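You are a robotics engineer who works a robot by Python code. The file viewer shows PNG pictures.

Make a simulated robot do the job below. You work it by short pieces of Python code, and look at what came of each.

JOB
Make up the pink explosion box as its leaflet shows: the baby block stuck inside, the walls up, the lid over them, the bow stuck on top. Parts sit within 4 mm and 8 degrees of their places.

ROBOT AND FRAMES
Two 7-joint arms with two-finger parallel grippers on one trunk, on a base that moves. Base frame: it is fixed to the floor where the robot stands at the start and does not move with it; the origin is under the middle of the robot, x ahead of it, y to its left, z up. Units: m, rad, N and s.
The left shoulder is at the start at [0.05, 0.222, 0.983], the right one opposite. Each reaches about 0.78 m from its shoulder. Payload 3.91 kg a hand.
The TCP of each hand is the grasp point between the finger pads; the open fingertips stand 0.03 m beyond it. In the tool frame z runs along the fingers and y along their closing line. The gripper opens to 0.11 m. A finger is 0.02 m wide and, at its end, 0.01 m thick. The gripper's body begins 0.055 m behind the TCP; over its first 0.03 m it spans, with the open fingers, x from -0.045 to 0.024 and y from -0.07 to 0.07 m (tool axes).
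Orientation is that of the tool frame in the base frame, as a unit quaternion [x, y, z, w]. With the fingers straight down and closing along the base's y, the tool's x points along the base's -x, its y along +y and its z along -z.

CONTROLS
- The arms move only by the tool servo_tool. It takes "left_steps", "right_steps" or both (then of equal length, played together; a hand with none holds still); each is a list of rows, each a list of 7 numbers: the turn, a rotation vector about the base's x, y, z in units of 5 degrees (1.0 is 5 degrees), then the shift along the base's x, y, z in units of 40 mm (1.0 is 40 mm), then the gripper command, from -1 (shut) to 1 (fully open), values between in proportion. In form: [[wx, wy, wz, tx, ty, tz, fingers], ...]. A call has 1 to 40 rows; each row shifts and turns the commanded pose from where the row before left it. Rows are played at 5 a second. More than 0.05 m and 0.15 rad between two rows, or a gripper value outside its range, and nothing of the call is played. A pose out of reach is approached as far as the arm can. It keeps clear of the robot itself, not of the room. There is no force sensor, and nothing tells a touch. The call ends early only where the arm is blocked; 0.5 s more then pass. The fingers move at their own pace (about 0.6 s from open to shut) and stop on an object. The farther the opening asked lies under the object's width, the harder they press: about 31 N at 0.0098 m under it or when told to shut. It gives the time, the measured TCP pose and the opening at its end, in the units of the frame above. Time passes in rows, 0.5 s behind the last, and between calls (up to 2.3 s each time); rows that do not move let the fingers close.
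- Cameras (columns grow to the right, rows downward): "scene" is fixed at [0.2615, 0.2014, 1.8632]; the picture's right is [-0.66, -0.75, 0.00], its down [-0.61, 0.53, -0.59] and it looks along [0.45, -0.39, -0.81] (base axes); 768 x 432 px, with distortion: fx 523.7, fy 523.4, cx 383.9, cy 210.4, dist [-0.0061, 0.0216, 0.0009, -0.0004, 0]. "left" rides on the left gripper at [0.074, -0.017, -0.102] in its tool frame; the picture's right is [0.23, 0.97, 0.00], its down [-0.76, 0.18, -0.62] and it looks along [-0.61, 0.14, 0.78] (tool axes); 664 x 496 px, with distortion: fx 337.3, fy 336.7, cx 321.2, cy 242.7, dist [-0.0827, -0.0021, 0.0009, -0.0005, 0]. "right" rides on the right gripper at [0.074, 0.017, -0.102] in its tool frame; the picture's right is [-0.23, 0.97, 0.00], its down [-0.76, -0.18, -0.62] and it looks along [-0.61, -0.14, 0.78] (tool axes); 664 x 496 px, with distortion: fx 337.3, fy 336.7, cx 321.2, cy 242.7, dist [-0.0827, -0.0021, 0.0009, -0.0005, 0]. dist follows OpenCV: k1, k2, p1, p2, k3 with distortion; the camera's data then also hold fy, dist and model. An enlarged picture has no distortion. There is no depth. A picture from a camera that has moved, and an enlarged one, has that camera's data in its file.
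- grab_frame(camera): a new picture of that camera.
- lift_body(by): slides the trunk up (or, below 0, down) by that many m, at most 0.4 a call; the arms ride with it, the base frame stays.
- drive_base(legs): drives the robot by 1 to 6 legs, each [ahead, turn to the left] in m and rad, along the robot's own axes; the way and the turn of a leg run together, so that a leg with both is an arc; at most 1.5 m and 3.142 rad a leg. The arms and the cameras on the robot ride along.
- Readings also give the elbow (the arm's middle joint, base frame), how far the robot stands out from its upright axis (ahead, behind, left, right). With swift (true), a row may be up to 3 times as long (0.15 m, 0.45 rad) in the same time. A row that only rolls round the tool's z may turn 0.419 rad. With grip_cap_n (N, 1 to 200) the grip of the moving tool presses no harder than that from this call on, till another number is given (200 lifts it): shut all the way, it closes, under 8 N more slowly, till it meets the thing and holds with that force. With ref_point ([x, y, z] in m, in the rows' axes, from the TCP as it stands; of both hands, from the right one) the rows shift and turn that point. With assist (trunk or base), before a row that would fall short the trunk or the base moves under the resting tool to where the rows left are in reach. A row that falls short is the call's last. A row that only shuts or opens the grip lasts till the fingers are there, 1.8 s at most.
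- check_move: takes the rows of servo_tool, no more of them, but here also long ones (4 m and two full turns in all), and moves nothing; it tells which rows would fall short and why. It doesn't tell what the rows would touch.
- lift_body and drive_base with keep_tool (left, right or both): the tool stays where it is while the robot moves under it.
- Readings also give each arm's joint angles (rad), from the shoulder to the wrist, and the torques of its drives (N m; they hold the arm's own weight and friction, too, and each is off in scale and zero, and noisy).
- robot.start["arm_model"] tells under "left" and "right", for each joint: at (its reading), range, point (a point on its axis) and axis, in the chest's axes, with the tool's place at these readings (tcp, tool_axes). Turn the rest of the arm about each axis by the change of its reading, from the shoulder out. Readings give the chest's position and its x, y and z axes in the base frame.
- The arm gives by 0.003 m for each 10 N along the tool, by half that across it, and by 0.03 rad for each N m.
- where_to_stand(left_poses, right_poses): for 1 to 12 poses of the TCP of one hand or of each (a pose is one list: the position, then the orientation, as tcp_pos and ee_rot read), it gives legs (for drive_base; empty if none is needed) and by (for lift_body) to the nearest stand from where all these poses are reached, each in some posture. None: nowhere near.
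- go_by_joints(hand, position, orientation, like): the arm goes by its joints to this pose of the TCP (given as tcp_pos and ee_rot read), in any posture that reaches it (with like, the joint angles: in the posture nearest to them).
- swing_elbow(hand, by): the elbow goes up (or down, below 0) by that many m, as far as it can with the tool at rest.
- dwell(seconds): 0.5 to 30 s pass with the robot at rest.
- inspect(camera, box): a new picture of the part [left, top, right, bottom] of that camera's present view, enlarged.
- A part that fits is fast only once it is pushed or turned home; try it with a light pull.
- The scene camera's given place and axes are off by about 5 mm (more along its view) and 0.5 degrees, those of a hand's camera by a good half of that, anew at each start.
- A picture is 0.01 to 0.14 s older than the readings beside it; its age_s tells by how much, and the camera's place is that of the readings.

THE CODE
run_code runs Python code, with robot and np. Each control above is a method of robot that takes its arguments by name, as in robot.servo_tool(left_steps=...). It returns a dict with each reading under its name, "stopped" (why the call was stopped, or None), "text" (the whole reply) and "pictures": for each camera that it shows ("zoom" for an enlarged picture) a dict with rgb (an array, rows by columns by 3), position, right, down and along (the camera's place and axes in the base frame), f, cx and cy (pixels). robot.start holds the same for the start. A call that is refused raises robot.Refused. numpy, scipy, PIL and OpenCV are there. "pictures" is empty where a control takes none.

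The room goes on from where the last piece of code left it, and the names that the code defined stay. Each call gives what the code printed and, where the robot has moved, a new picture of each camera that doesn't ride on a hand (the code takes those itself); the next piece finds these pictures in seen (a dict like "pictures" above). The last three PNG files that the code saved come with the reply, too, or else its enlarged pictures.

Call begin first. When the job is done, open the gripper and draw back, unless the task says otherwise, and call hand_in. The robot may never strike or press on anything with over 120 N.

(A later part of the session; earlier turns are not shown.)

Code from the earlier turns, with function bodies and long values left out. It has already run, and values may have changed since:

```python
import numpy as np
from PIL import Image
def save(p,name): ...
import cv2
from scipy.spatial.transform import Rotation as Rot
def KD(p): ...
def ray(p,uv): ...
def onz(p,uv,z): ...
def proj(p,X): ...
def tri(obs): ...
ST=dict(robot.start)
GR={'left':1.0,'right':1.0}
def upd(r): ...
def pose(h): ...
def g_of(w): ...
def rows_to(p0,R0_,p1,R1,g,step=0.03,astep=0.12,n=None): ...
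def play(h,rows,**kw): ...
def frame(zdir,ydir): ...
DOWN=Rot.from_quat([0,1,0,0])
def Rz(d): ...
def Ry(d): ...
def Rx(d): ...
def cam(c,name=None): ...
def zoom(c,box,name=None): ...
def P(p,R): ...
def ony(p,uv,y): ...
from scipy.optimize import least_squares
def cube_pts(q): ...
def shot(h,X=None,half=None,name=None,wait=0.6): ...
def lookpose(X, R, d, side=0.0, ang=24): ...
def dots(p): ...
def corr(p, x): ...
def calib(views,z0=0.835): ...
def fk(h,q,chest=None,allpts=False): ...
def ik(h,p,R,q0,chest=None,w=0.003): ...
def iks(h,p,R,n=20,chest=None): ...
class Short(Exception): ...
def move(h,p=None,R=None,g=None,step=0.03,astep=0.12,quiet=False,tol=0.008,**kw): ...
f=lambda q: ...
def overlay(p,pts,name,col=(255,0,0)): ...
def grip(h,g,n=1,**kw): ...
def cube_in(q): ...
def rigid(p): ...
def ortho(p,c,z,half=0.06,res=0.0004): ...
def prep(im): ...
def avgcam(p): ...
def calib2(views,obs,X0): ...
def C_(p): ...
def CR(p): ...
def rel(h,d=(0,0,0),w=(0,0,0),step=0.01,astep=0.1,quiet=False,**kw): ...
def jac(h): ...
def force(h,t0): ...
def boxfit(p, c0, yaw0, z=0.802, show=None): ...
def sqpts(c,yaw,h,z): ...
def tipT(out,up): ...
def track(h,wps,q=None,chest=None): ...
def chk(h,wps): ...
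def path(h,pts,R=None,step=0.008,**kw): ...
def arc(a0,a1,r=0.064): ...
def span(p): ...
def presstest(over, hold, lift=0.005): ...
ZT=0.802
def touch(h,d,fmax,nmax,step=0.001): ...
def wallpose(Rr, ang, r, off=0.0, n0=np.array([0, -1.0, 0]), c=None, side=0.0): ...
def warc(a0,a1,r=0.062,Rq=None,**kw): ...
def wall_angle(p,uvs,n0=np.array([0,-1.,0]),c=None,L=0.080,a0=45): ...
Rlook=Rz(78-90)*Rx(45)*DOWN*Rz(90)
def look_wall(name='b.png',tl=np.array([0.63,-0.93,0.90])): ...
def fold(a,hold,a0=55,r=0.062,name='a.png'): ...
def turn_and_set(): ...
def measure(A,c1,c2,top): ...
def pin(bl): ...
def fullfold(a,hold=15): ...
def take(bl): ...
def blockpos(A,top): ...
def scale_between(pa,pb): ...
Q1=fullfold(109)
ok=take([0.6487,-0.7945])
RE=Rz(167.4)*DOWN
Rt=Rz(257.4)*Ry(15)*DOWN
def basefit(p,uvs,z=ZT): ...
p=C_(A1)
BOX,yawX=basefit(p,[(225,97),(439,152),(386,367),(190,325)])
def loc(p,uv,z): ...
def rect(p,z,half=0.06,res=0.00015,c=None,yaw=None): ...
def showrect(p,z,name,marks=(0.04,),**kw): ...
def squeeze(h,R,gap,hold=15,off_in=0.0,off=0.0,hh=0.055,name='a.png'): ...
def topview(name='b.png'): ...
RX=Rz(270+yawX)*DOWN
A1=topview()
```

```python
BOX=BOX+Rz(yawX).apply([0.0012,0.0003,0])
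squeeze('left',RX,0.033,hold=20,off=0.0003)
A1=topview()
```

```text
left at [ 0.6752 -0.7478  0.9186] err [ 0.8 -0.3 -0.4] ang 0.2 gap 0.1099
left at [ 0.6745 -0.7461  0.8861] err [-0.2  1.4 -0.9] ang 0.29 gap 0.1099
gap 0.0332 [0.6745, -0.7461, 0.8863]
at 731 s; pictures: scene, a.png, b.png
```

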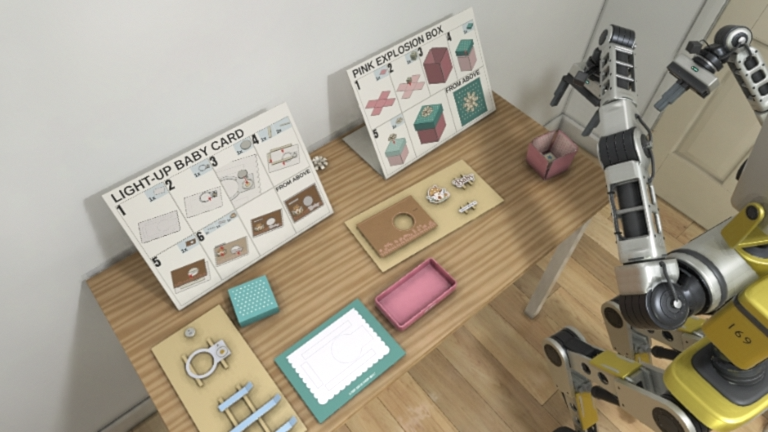

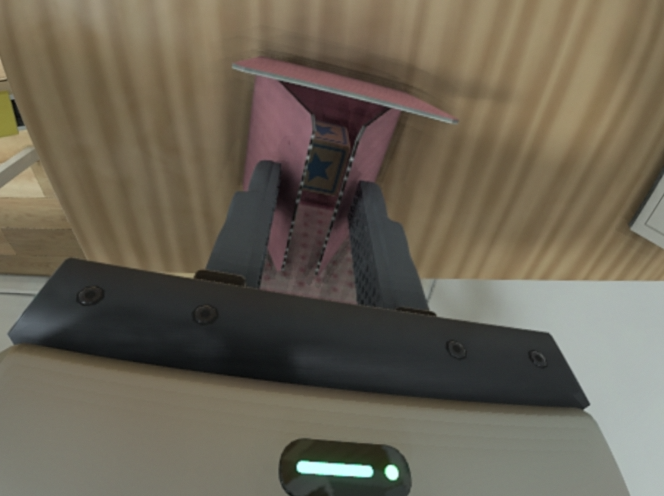

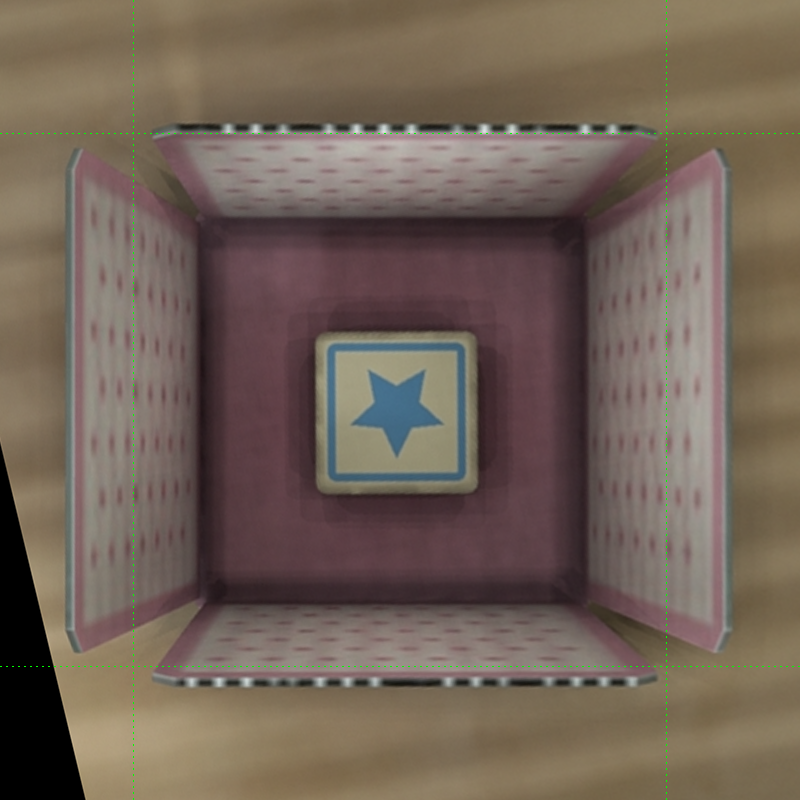

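```python
RY=Rz(180+yawX)*DOWN;print(RY.apply([0,1,0]))
squeeze('left',RY,0.033,hold=20)
A1=topview()
```

```text
[-0.2131 -0.977   0.    ]
left at [ 0.6737 -0.7476  0.9187] err [-0.7 -0.1 -0.3] ang 0.34 gap 0.1097
left at [ 0.6754 -0.7459  0.8867] err [ 1.   1.6 -0.3] ang 0.39 gap 0.1097
gap 0.0327 [0.6755, -0.7456, 0.8872]
at 787 s; pictures: scene, a.png, b.png
```

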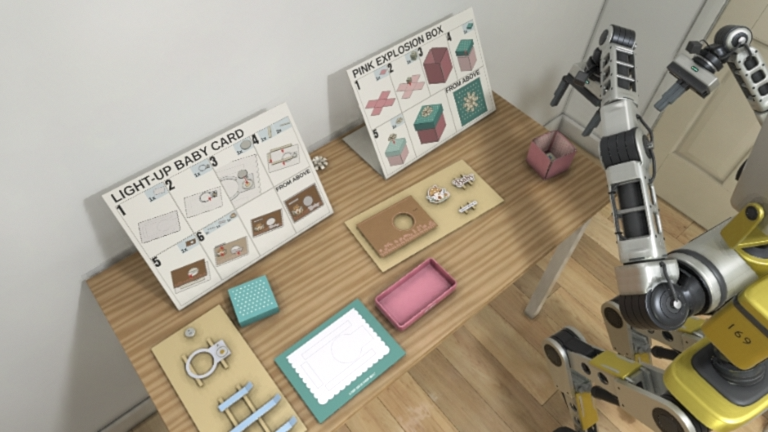

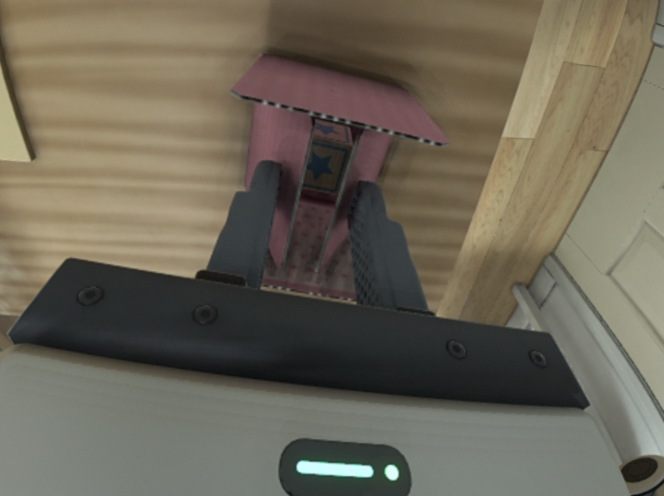

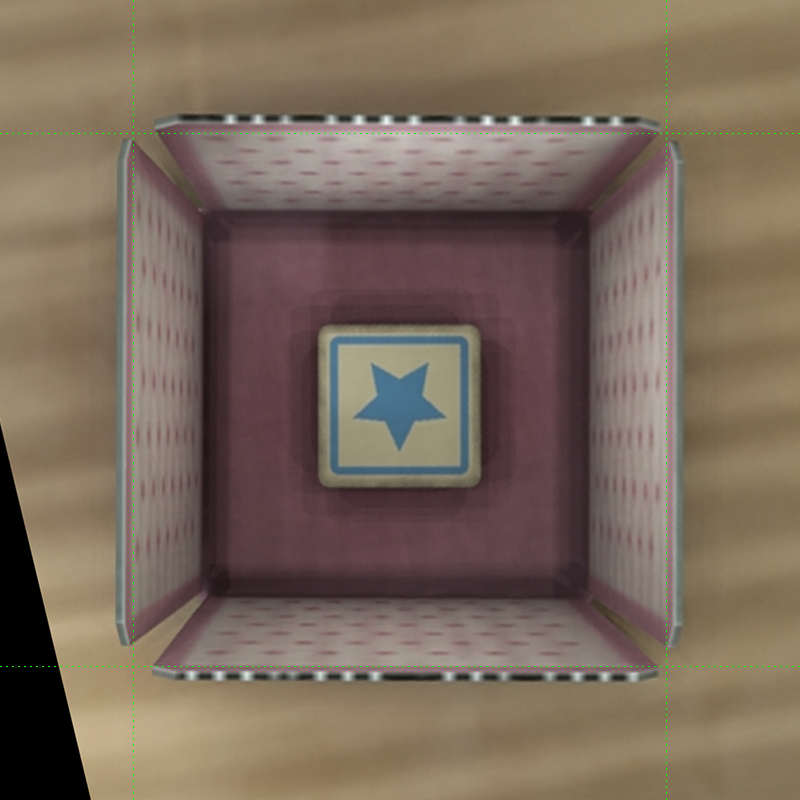

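```python
BOX=BOX+Rz(yawX).apply([0.0006,-0.0005,0])
squeeze('left',RX,0.0295,hold=20,off=0.0007)
A1=topview()
```

```text
left at [ 0.6761 -0.7466  0.919 ] err [ 1.2  1.5 -0. ] ang 0.43 gap 0.11
left at [ 0.6759 -0.7489  0.886 ] err [ 0.3 -0.7 -1. ] ang 0.52 gap 0.11
gap 0.0296 [0.675, -0.7487, 0.8863]
at 829 s; pictures: scene, a.png, b.png
```

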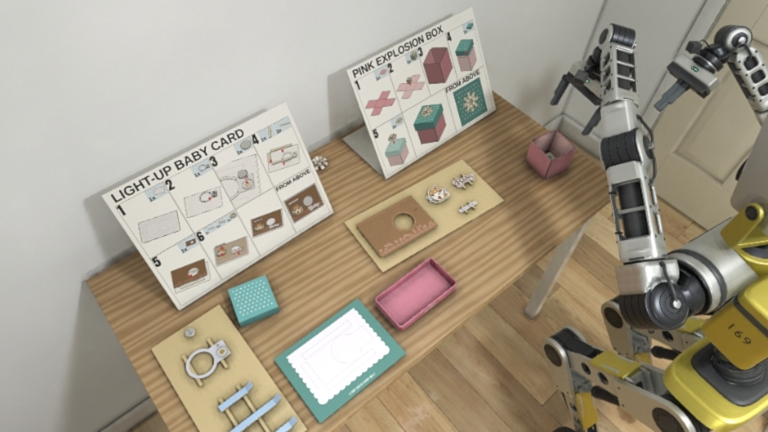

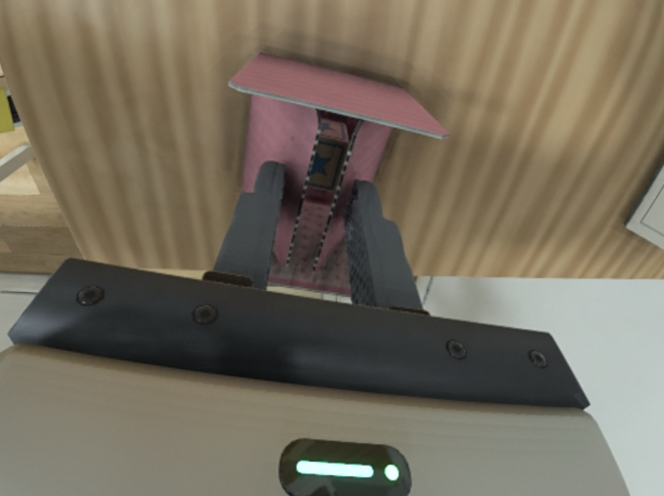

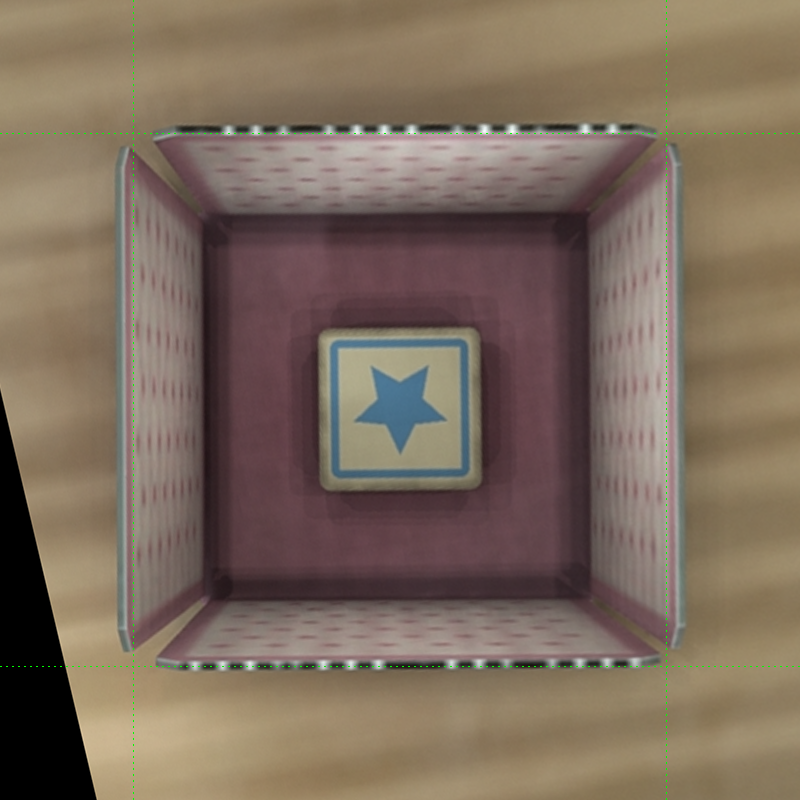

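```python
BOX=BOX+Rz(yawX).apply([0.0002,-0.0006,0])
squeeze('left',RY,0.0283,hold=20,off=0.0007)
A1=topview('c.png')
```

```text
left at [ 0.6744 -0.7487  0.9184] err [-0.6 -0.  -0.6] ang 0.23 gap 0.1096
left at [ 0.6725 -0.7476  0.8874] err [-2.3  1.8  0.4] ang 0.41 gap 0.1096
gap 0.0285 [0.6722, -0.7496, 0.8875]
at 881 s; pictures: scene, a.png, c.png
```

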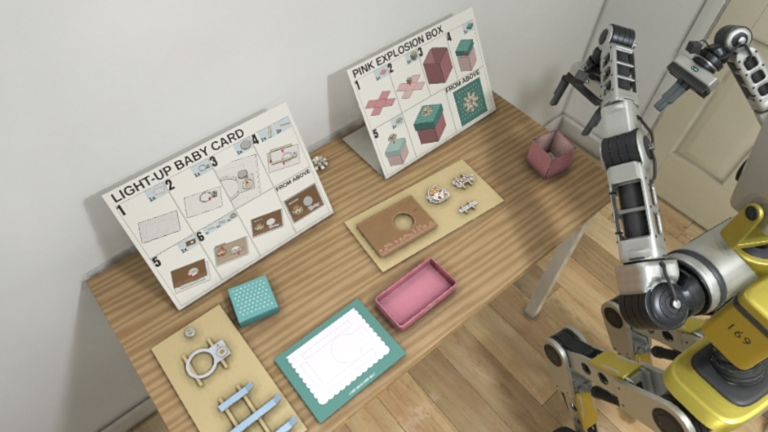

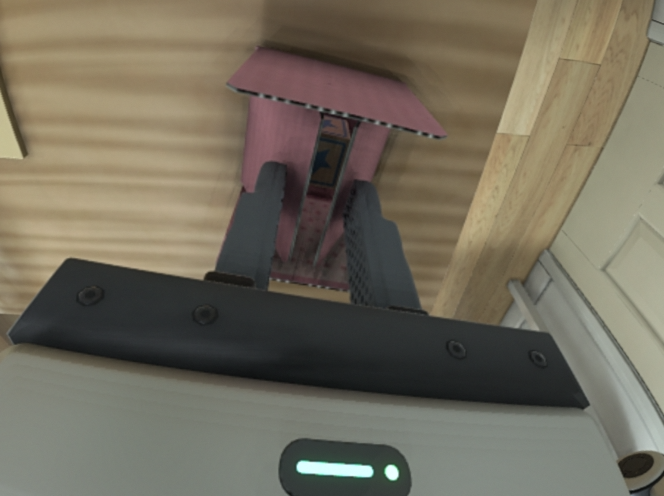

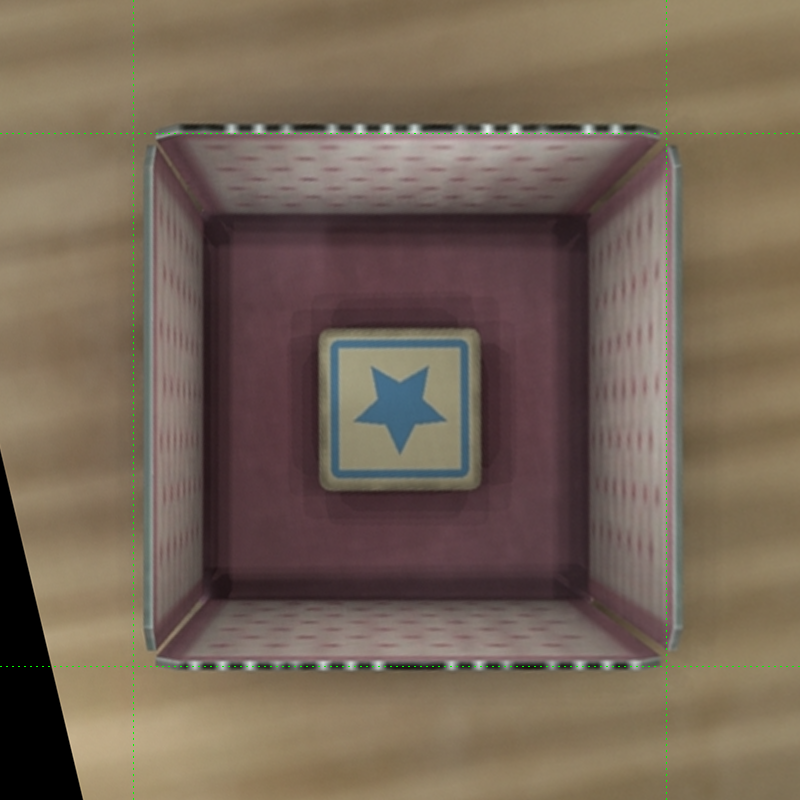

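```python
BOX=BOX+Rz(yawX).apply([0.0002,-0.0008,0])
ax=RX.apply([0,1,0]);c=np.r_[BOX[:2],0]+Rz(yawX).apply([-0.001,0,0])
move('left',c+[0,0,0.94],RX,g=g_of(0.037))
move('left',c+[0,0,0.875],RX,step=0.008)
B0=shot('left',BOX+[0,0,0.03],0.06,'a.png')
move('left',c+[0,0,0.855],RX,step=0.005)
rel('left',-ax*0.0065,step=0.001)
rel('left',ax*0.003,step=0.001)
rel('left',(0,0,0.08),step=0.008)
A2=topview('b.png')
```

```text
left at [ 0.6742 -0.752   0.9399] err [ 0.2 -2.7 -0.1] ang 0.23 gap 0.0947
left at [ 0.6764 -0.7486  0.9068] err [ 2.4  0.7 31.8] ang 3.71 gap 0.0586
t: 884.1
left_tcp_pos: [0.6764, -0.7486, 0.9068]
left_ee_rot: [0.777, 0.629, 0.016, 0.028]
left_finger_gap: 0.0586
left_joint angles: [2.108, 0.091, -2.1, 1.159, -0.923, 1.368, 2.424]
left_joint torques: [-15.18, -4.07, -5.85, 5.86, 2.2, 0.58, 0.08]
left_elbow: [0.5161, -0.5049, 1.1256]
right_tcp_pos: [0.547, -1.0003, 0.9707]
right_ee_rot: [0.717, 0.584, 0.299, -0.238]
right_finger_gap: 0.0
right_joint angles: [1.157, 0.944, -0.525, 1.599, -1.145, 1.789, -0.801]
right_joint torques: [11.17, 2.89, 5.01, 1.22, 0.5, -0.44, 0.07]
right_elbow: [0.2974, -1.1638, 0.9258]
left joints allow a turn about the tool's z of: [5.411, -0.698]
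trunk travel left (down, up): [-0.222, 0.26]
robot x, y, heading: [0.1645, -0.6736, -0.194]
stands out: [0.569, 0.293, 0.305, 0.528]
chest position: [0.1617, -0.6728, 0.9821]
chest axes: [[0.9819, -0.1892, 0.0053], [0.1892, 0.9819, 0.0], [-0.0052, 0.001, 1.0]]
Traceback (most recent call last):
  File "code91", line 4, in <module>
    move('left',c+[0,0,0.875],RX,step=0.008)
    ~~~~^^^^^^^^^^^^^^^^^^^^^^^^^^^^^^^^^^^^
  File "code17", line 43, in move
    print(r['text']); raise Short()
                      ^^^^^^^^^^^^^
Short
at 884 s; pictures: scene
```

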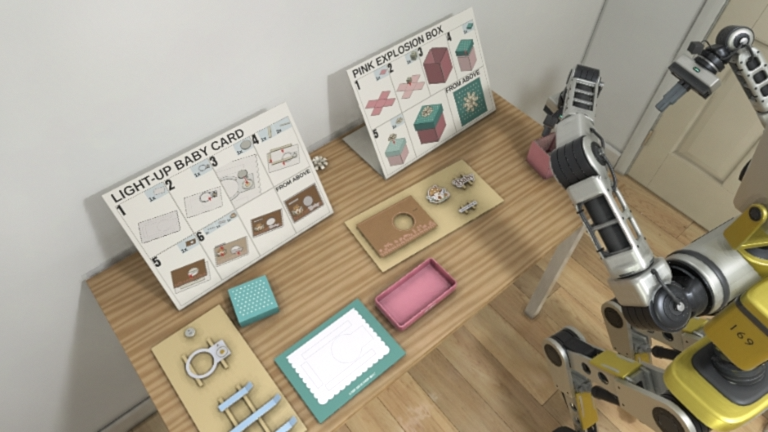

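```python
tq=np.array(ST['left_joint torques']);print(force('left',np.array([19.3,0.8,4.2,-2.5,0.1,0.0,0.0])))
GR['left']=g_of(0.0586)
cam('left','c.png')
rel('left',(0,0,0.036),step=0.006)
cam('left','a.png')
rel('left',(0,0,0.04),step=0.008)
A2=topview('b.png')
```

```text
[  7.8327  -7.0671 -68.0217]
left [0.6754, -0.7471, 0.9118] 0.0588 [18.21  0.93  3.94 -3.48  0.17  0.07 -0.03]
left [0.675, -0.7466, 0.9519] 0.0588 [18.79  0.84  3.7  -3.51  0.07  0.04  0.  ]
at 890 s; pictures: scene, c.png, a.png, b.png
```

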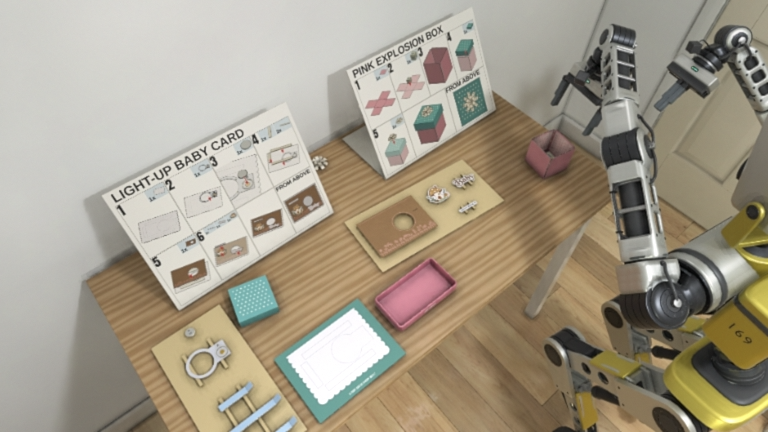

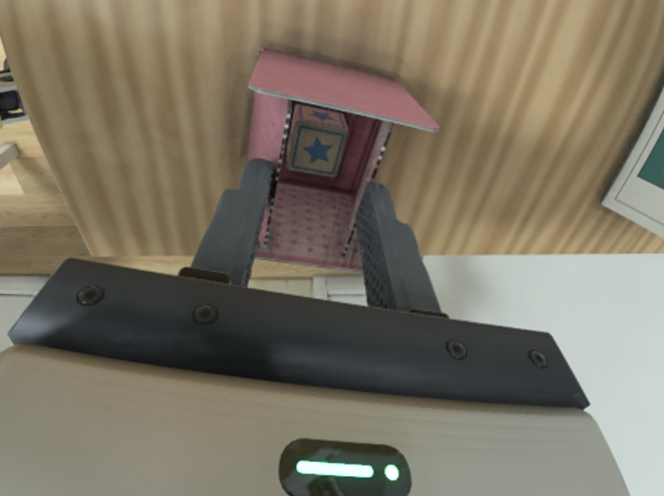

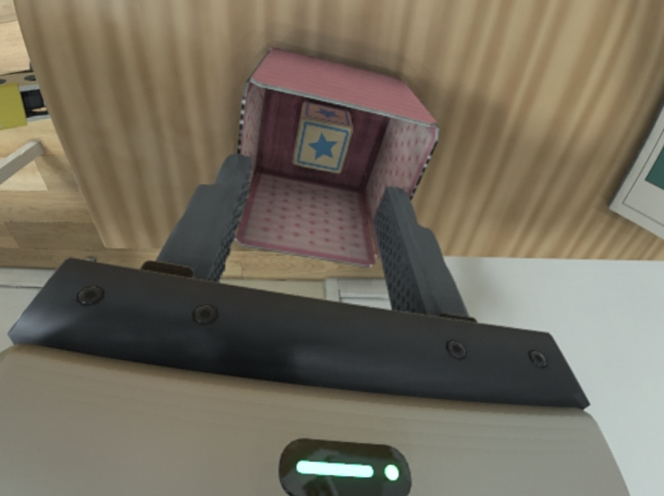

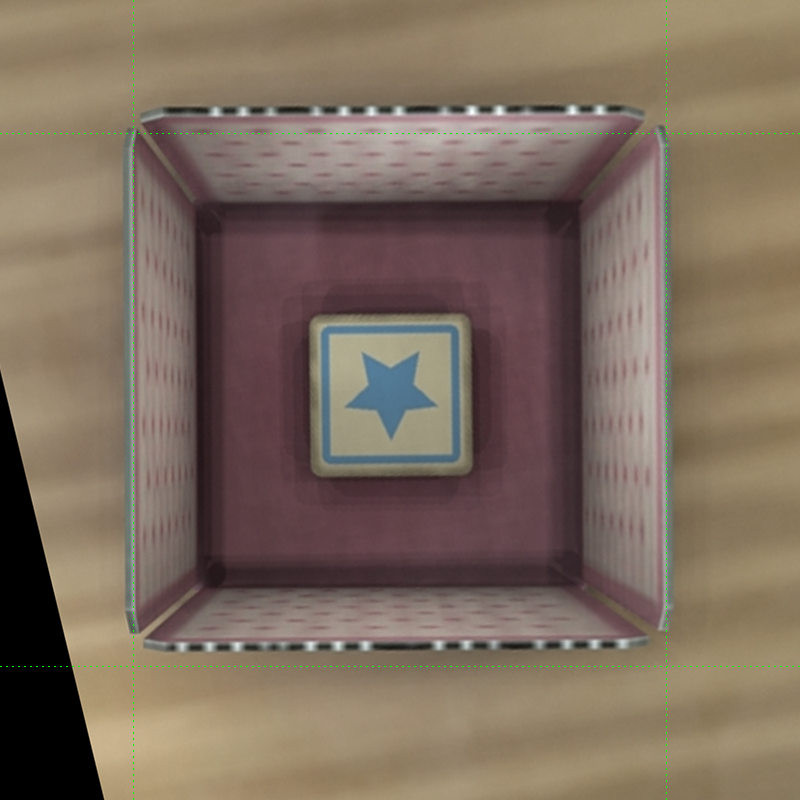

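```python
def setgap(h,w,cap=None):
    kw={} if cap is None else dict(grip_cap_n=cap)
    GR[h]=g_of(w)
    for i in range(8):
        play(h,[[0,0,0,0,0,0,GR[h]]]*2,**kw)
        if abs(ST[h+'_finger_gap']-w)<0.0015: break
    else: raise Short('gap %s'%ST[h+'_finger_gap'])
def gdown(h,z,step=0.004,fmax=5.0):
    t0=np.array(ST[h+'_joint torques']);dz=ST[h+'_tcp_pos'][2]-z;n=max(1,int(np.ceil(dz/step)))
    for i in range(n):
        rel(h,(0,0,-dz/n),quiet=True);F=force(h,t0)
        if F[2]<-fmax:
            print('contact at',ST[h+'_tcp_pos'],F);rel(h,(0,0,step),quiet=True);raise Short('contact')
    print(h,'down at',ST[h+'_tcp_pos'],F.round(1))
BOX=BOX+Rz(yawX).apply([0.0028,0.0010,0]);yawX+=0.3
RX=Rz(270+yawX)*DOWN;RY=Rz(180+yawX)*DOWN
ax=RX.apply([0,1,0]);c=np.r_[BOX[:2],0]+Rz(yawX).apply([-0.001,0,0])
setgap('left',0.037,20)
move('left',c+[0,0,0.93],RX)
gdown('left',0.872)
B0=shot('left',BOX+[0,0,0.03],0.06,'a.png')
```

```text
left at [ 0.6772 -0.7467  0.9293] err [ 0.2  2.2 -0.7] ang 0.31 gap 0.0368
left down at [0.6771, -0.7474, 0.8727] [-0.2  2.4  0.3]
at 903 s; pictures: scene, a.png
```

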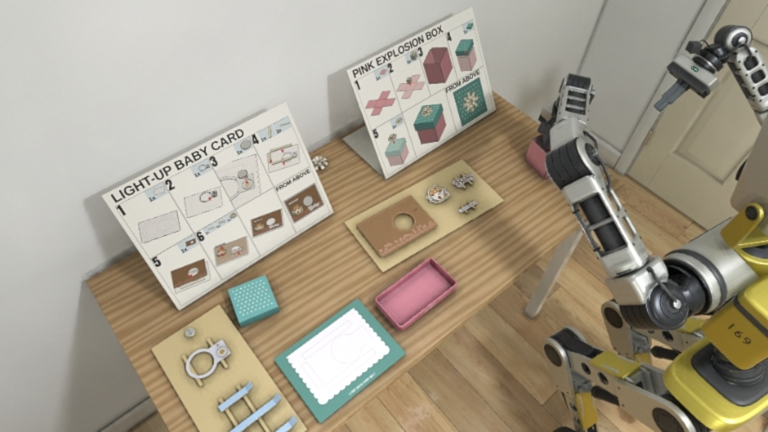

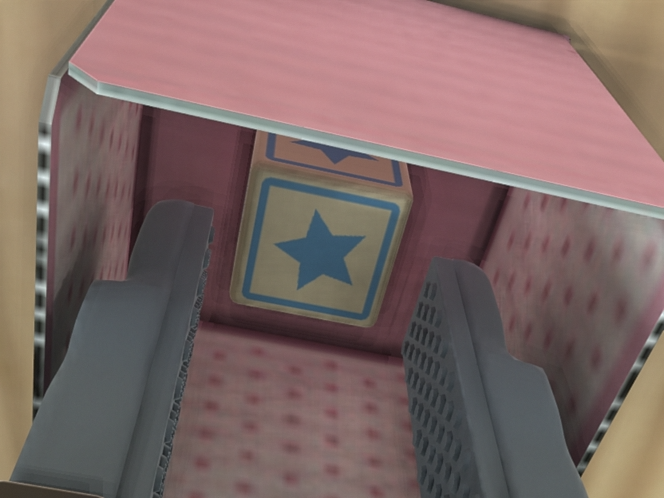

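```python
gdown('left',0.854,step=0.003,fmax=4)
B0=shot('left',name='a.png')
rel('left',-ax*0.0065,step=0.001)
rel('left',ax*0.0065*0.5,step=0.001)
B1=shot('left',name='c.png')
rel('left',(0,0,0.08),step=0.008)
A3=topview('b.png')
```

```text
left down at [0.6756, -0.7478, 0.855] [-0.1 -0.6 -0.7]
left [0.671, -0.7461, 0.8544] 0.0368 [19.56  1.39  3.9  -2.87  0.02 -0.04  0.02]
left [0.6741, -0.747, 0.8542] 0.0368 [19.7   1.45  3.97 -2.94  0.04 -0.07  0.04]
left [0.6751, -0.7466, 0.9342] 0.0368 [19.42  0.83  3.76 -3.62  0.14  0.08 -0.03]
at 915 s; pictures: scene, a.png, c.png, b.png
```

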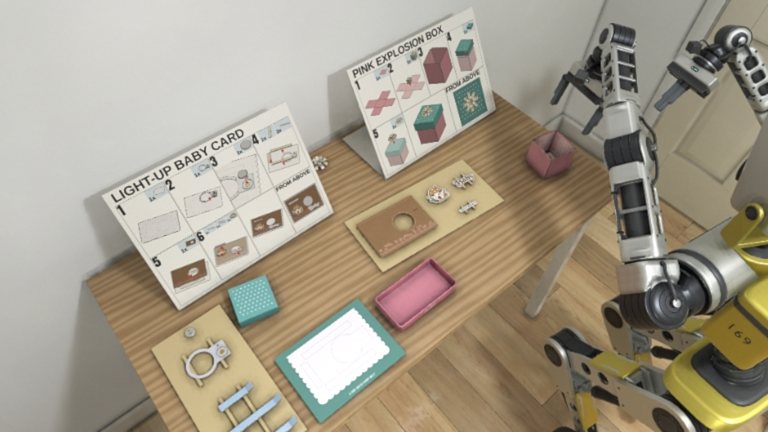

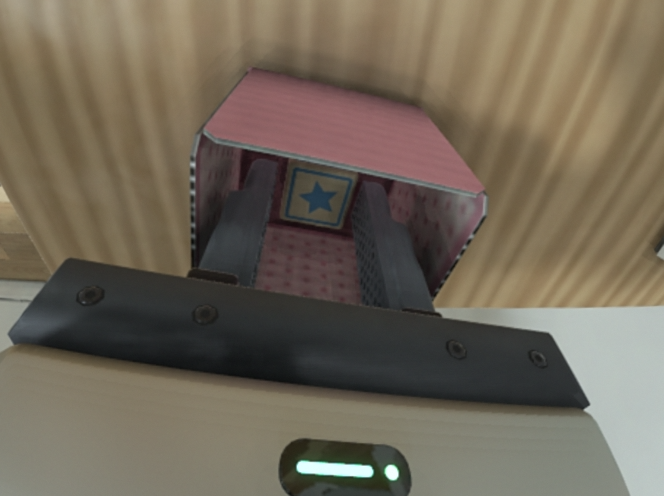

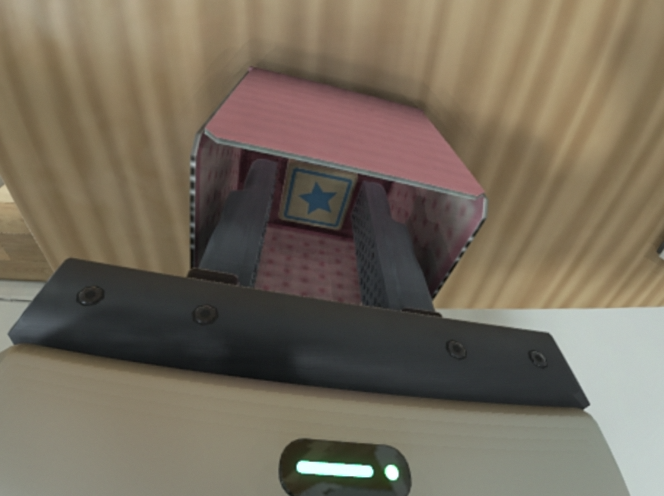

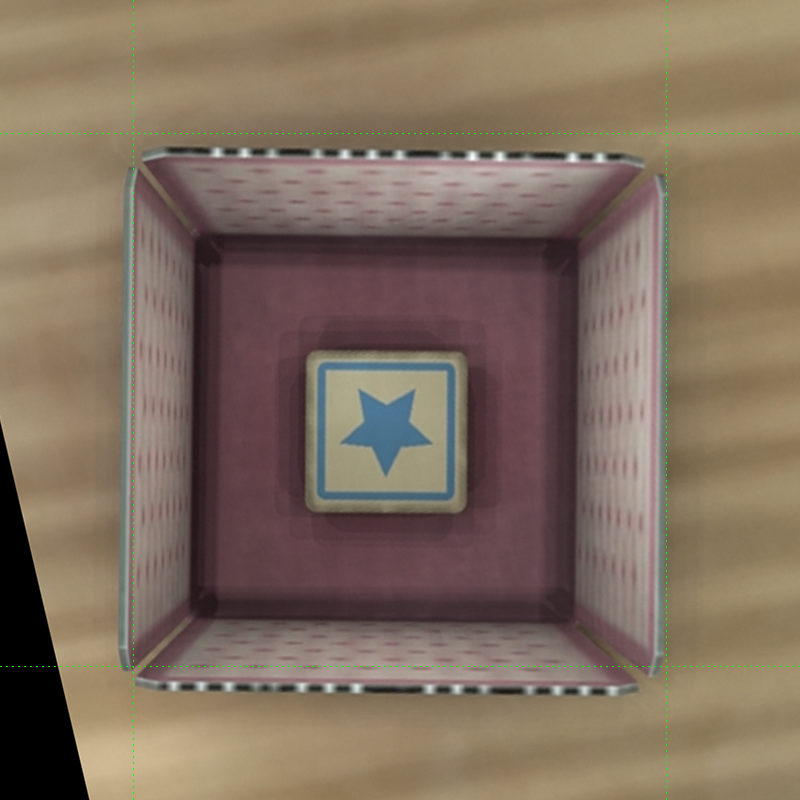

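```python
BOX=BOX+Rz(yawX).apply([-0.0033,0.0012,0]);yawX-=0.7;print(BOX,yawX)
move('left',[0.62,-0.60,1.03],Rz(200)*DOWN,quiet=True)
move('left',[0.58,-0.56,1.03],Rz(90)*DOWN,quiet=True)
move('left',[0.58,-0.56,1.03],Rz(0)*DOWN)
move('right',[0.52,-0.93,1.03],Rz(-30)*DOWN)
print(ST['left_elbow'],ST['right_elbow'],ST['left_joint angles'],ST['right_joint angles'],ST['stands out'])
```

```text
[ 0.675  -0.7473  0.802 ] -12.704669310838973
left at [ 0.5795 -0.5595  1.0297] err [-0.5  0.5 -0.3] ang 0.16 gap 0.11
right at [ 0.5183 -0.9307  1.03  ] err [-1.7 -0.7  0. ] ang 0.38 gap 0.0
[0.469, -0.3099, 1.1275] [0.3324, -1.1226, 1.1106] [2.262, 0.759, -1.672, 1.714, -1.012, 1.864, -1.936] [2.136, 0.731, -1.522, 1.669, -1.079, 1.941, -1.763] [0.445, 0.293, 0.477, 0.47]
at 927 s; pictures: scene
```

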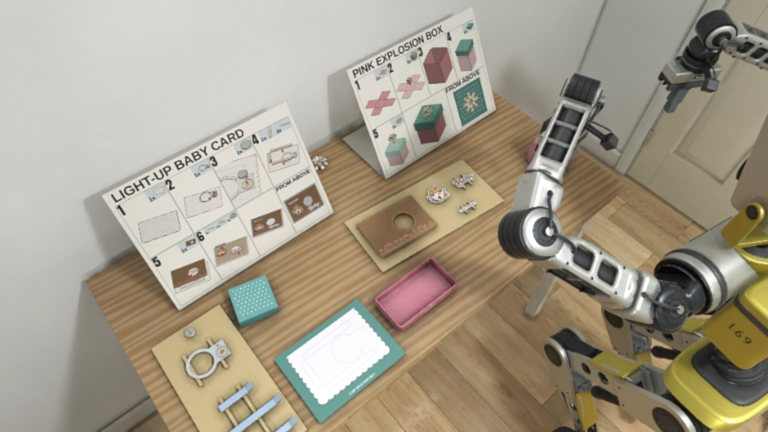

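```python
r=upd(robot.drive_base(legs=[[0,1.765],[0.54,0],[0,-1.57],[0.16,0]]));print(r['robot x, y, heading'])
if not r['stopped']:
    LID=np.array([0.8348,0.0732,0.8268])
    RL=Rz(-14.8+0)*DOWN
    move('left',lookpose(LID,RL,0.23,ang=20),RL,g=1)
    A=shot('left',LID,0.09,'a.png');print(len(dots(A)),ST['left_joint angles'])
```

```text
[0.3258, -0.1362, -0.002]
left at [0.8298 0.0743 0.941 ] err [-0.5 -0.1  0.1] ang 0.37 gap 0.11
64 [1.983, 0.63, -1.726, 1.351, -1.265, 1.735, -2.681]
at 941 s; pictures: scene, a.png
```

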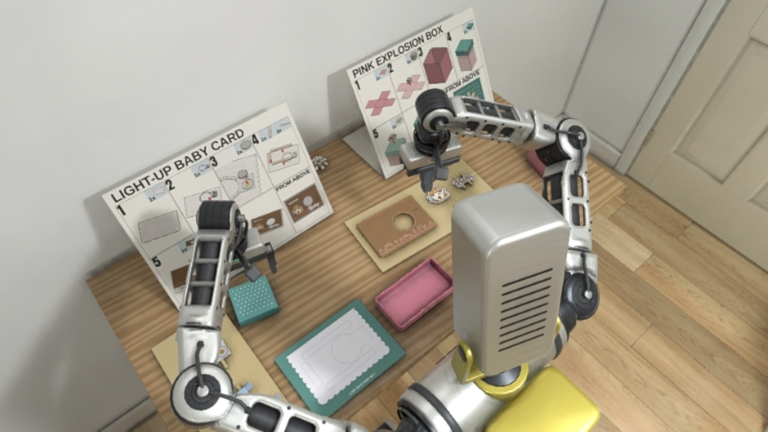

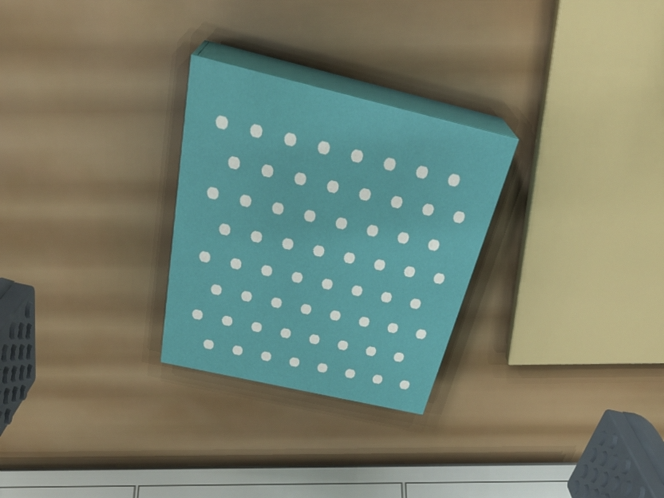

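```python
cL,yL=basefit(C_(A),[(191,54),(519,139),(423,414),(161,362)],0.8268)
cL=(cL+LID)/2;RL=Rz(yL)*DOWN
move('left',np.r_[cL[:2],0.872],RL,step=0.012)
B0=shot('left',name='a.png')
p=C_(B0);overlay(B0,sqpts(cL,yL,0.0435,0.8268),'a.png')
```

```text
base [0.8348 0.0733 0.8268] [-14.6 -14.7 -14.8 -14.5] [0.0864 0.0865 0.0861 0.0863]
left at [0.8357 0.0725 0.8721] err [ 0.9 -0.7  0.1] ang 0.12 gap 0.11
at 944 s; pictures: scene, a.png
```

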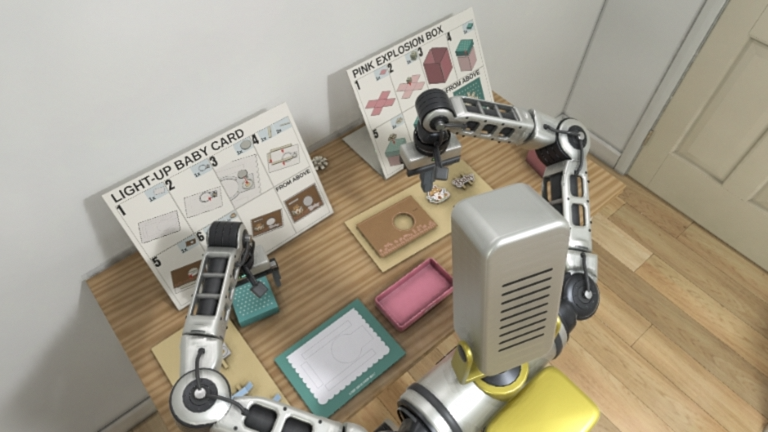

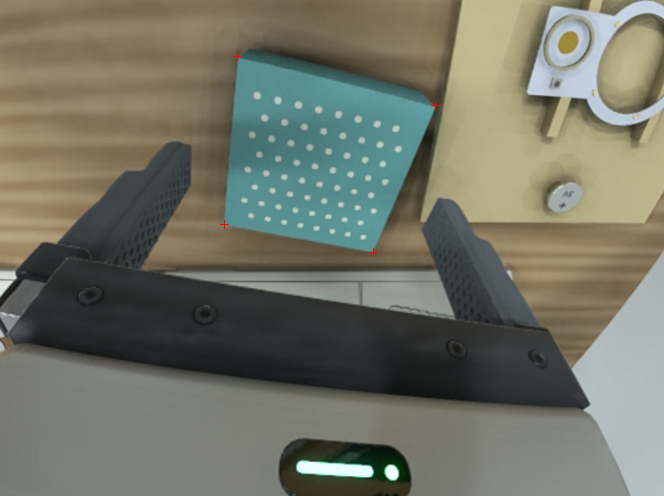

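```python
gdown('left',0.8405,step=0.004,fmax=5)
grip('left',-1,5,grip_cap_n=10)
B0=shot('left',name='a.png')
rel('left',(0,0,0.04),step=0.008)
t,R=pose('left')
LZ=shot('left',t+R.apply([0,0,0.018]),0.075,'b.png')
```

```text
left down at [0.8342, 0.072, 0.8417] [-0.   0.2 -1.2]
left gap 0.0863 [0.8343, 0.0721, 0.8415]
left [0.8344, 0.0717, 0.8812] 0.0863 [18.71 -2.19  5.3  -1.45  0.15  0.06  0.  ]
at 954 s; pictures: scene, a.png, b.png
```

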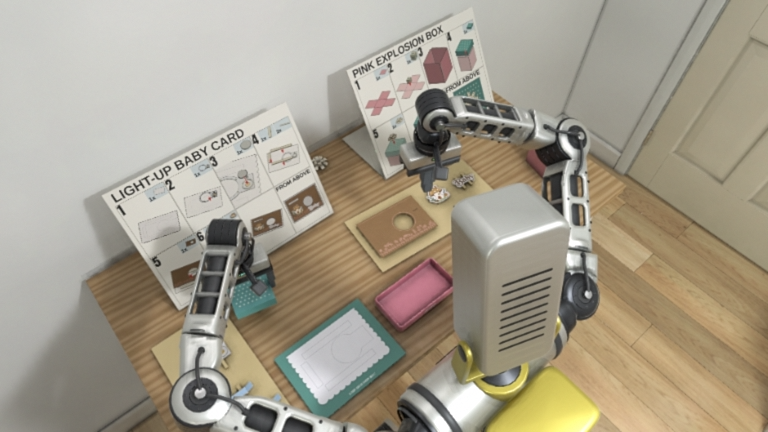

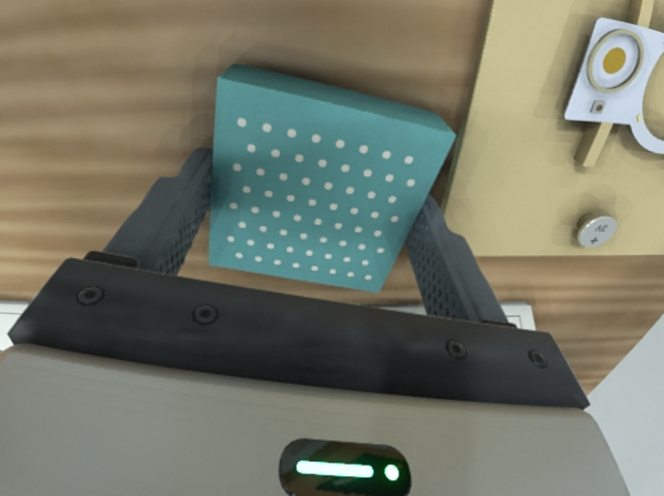

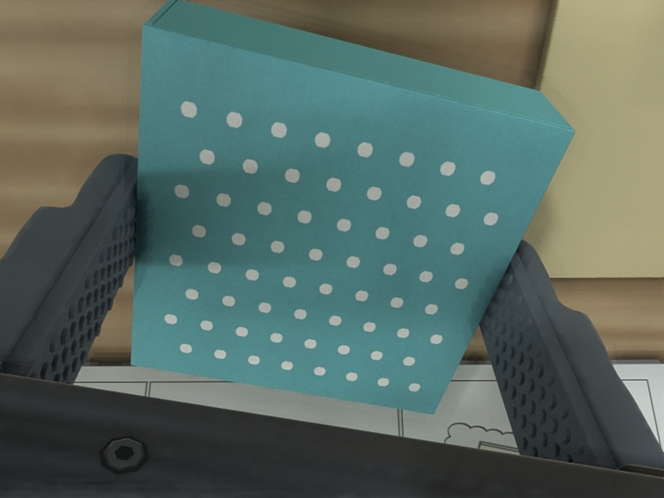

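```python
move('left',[0.80,0.05,0.98],RL,quiet=True)
move('left',[0.75,-0.01,1.03],Rz(0)*DOWN)
pr,Rr0=pose('right')
move('right',[0.90,-0.295,0.98],Rz(0)*Ry(-25)*DOWN,g=1)
BW1=shot('right',[1.075,-0.285,0.81],0.05,'a.png');cam('right','b.png')
move('right',pr,Rr0)
r=upd(robot.drive_base(legs=[[-0.16,0],[0,-1.57],[0.54,0],[0,1.39]]));print(r['robot x, y, heading'],r['left_finger_gap'])
```

```text
left at [ 0.7488 -0.0072  1.0317] err [-1.2  2.8  1.7] ang 0.34 gap 0.0863
right at [ 0.898  -0.2943  0.9805] err [-2.   0.7  0.5] ang 0.07 gap 0.1095
right at [ 0.7209 -0.3227  1.029 ] err [ 1.6 -0.1 -0.5] ang 0.16 gap 0.1095
[0.1669, -0.6772, -0.173] 0.0863
at 974 s; pictures: scene, a.png, b.png
```

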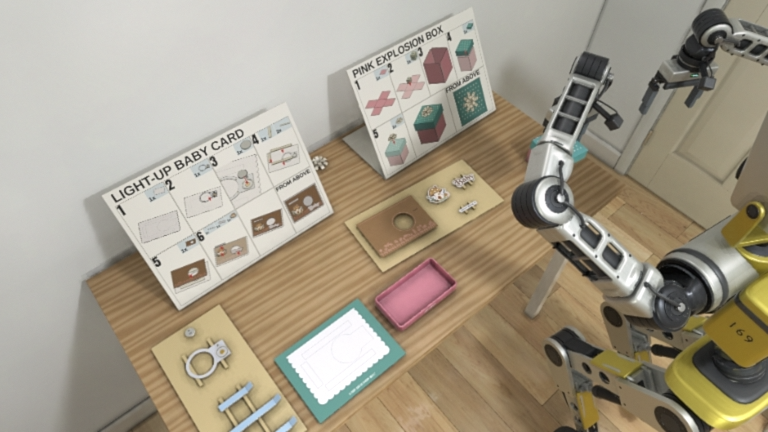

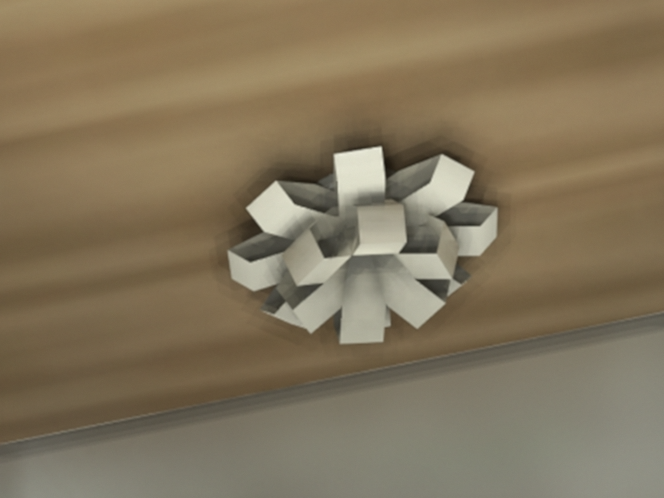

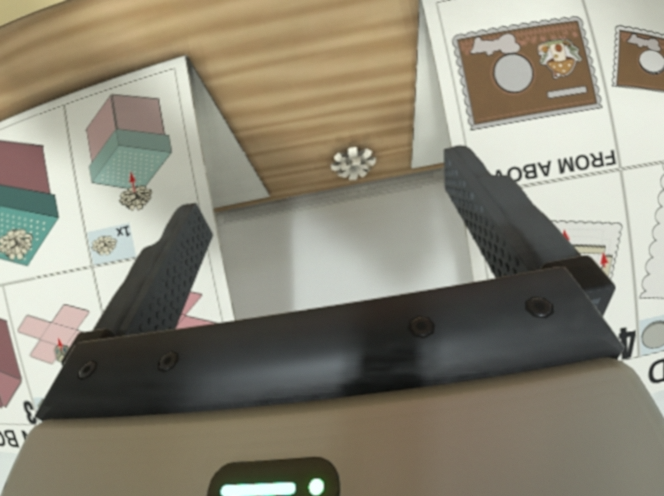

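```python
LC=np.array([(.0433,-.0433,0),(.0433,.0433,0),(-.0433,.0433,0),(-.0433,-.0433,0)])
def lidin(Z,o):
    s=least_squares(lambda q:(proj(CR(Z),Z['tcp']+Z['R'].apply(Rot.from_rotvec(q[3:]).apply(LC)+q[:3]))-np.array(o,float)).ravel(),[0,0,0.015,0,0,0],x_scale=[.001]*3+[.02]*3)
    print('lid in tool',s.x[:3],np.degrees(s.x[3:]),s.fun.std());return s.x
li=lidin(LZ,[(143,24),(575,131),(434,414),(132,364)])
t,R=pose('left');LZ2=shot('left',t+R.apply([0,0,0.018]),0.075,'a.png')
move('left',[0.60,-0.53,1.03],quiet=True)
Rt=Rz(-50)*Ry(15)*DOWN
move('right',lookpose(BOX+[0,0,0.08],Rt,0.21,ang=15)+[0.0,0.0,0],Rt,g=1)
A=shot('right',BOX+[0,0,0.06],0.095);showrect(C_(A),ZT+0.08,'b.png');print(A['position'])
```

```text
lid in tool [-0.0011  0.0006  0.0142] [-0.0762  0.3857 -0.0334] 0.23493562036204563
right at [ 0.6995 -0.7852  0.9778] err [-4.4 -3.4  3.5] ang 0.6 gap 0.1095
[ 0.683  -0.7397  1.0945]
at 980 s; pictures: scene, a.png, b.png
```

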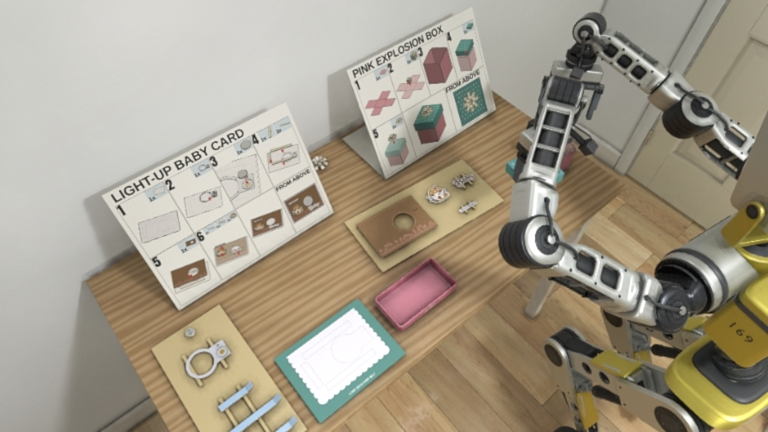

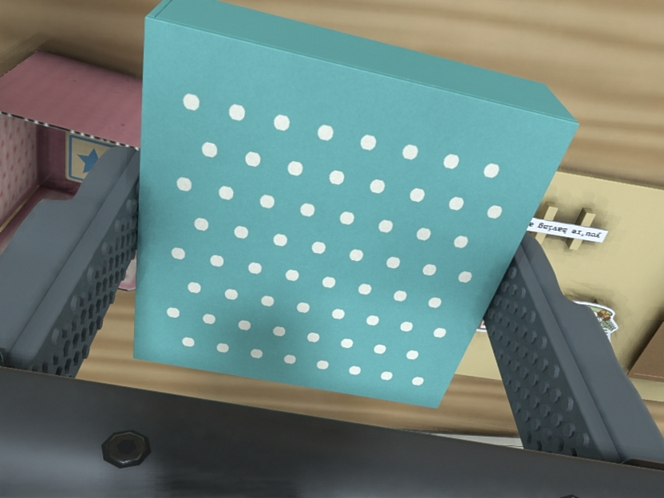

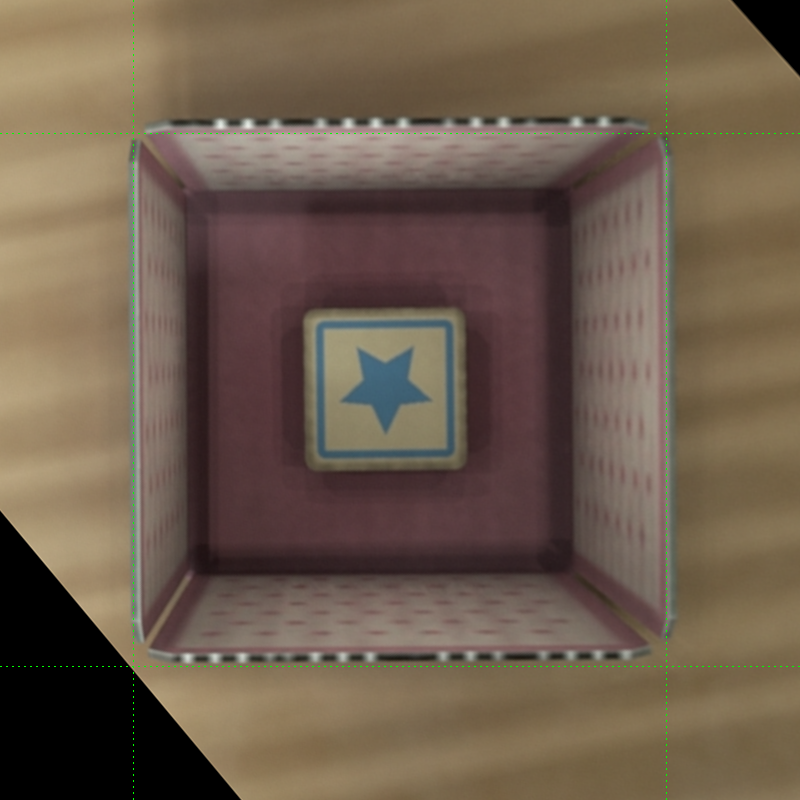

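```python
BOX=BOX+Rz(yawX).apply([0.0010,-0.0002,0]);yawX+=0.25
def topviewR(name='b.png'):
    Rt=Rz(-50)*Ry(10)*DOWN
    move('right',lookpose(BOX+[0,0,0.08],Rt,0.19,ang=15),Rt,g=1,quiet=True)
    A=shot('right',BOX+[0,0,0.06],0.095);showrect(C_(A),ZT+0.08,name);return A
setgap('right',0.11,15)
move('right',np.r_[BOX[:2],0.96],Rz(yawX-90)*DOWN)
squeeze('right',Rz(yawX-90)*DOWN,0.0275,hold=20)
A=topviewR('b.png')
```

```text
right at [ 0.6737 -0.7476  0.9587] err [-2.2  0.1 -1.3] ang 0.4 gap 0.1095
right at [ 0.6768 -0.7484  0.9183] err [ 0.9 -0.7 -0.7] ang 0.3 gap 0.1095
right at [ 0.6747 -0.7483  0.8867] err [-1.2 -0.6 -0.3] ang 0.35 gap 0.1095
gap 0.0276 [0.6741, -0.7482, 0.8871]
at 1040 s; pictures: scene, a.png, b.png
```

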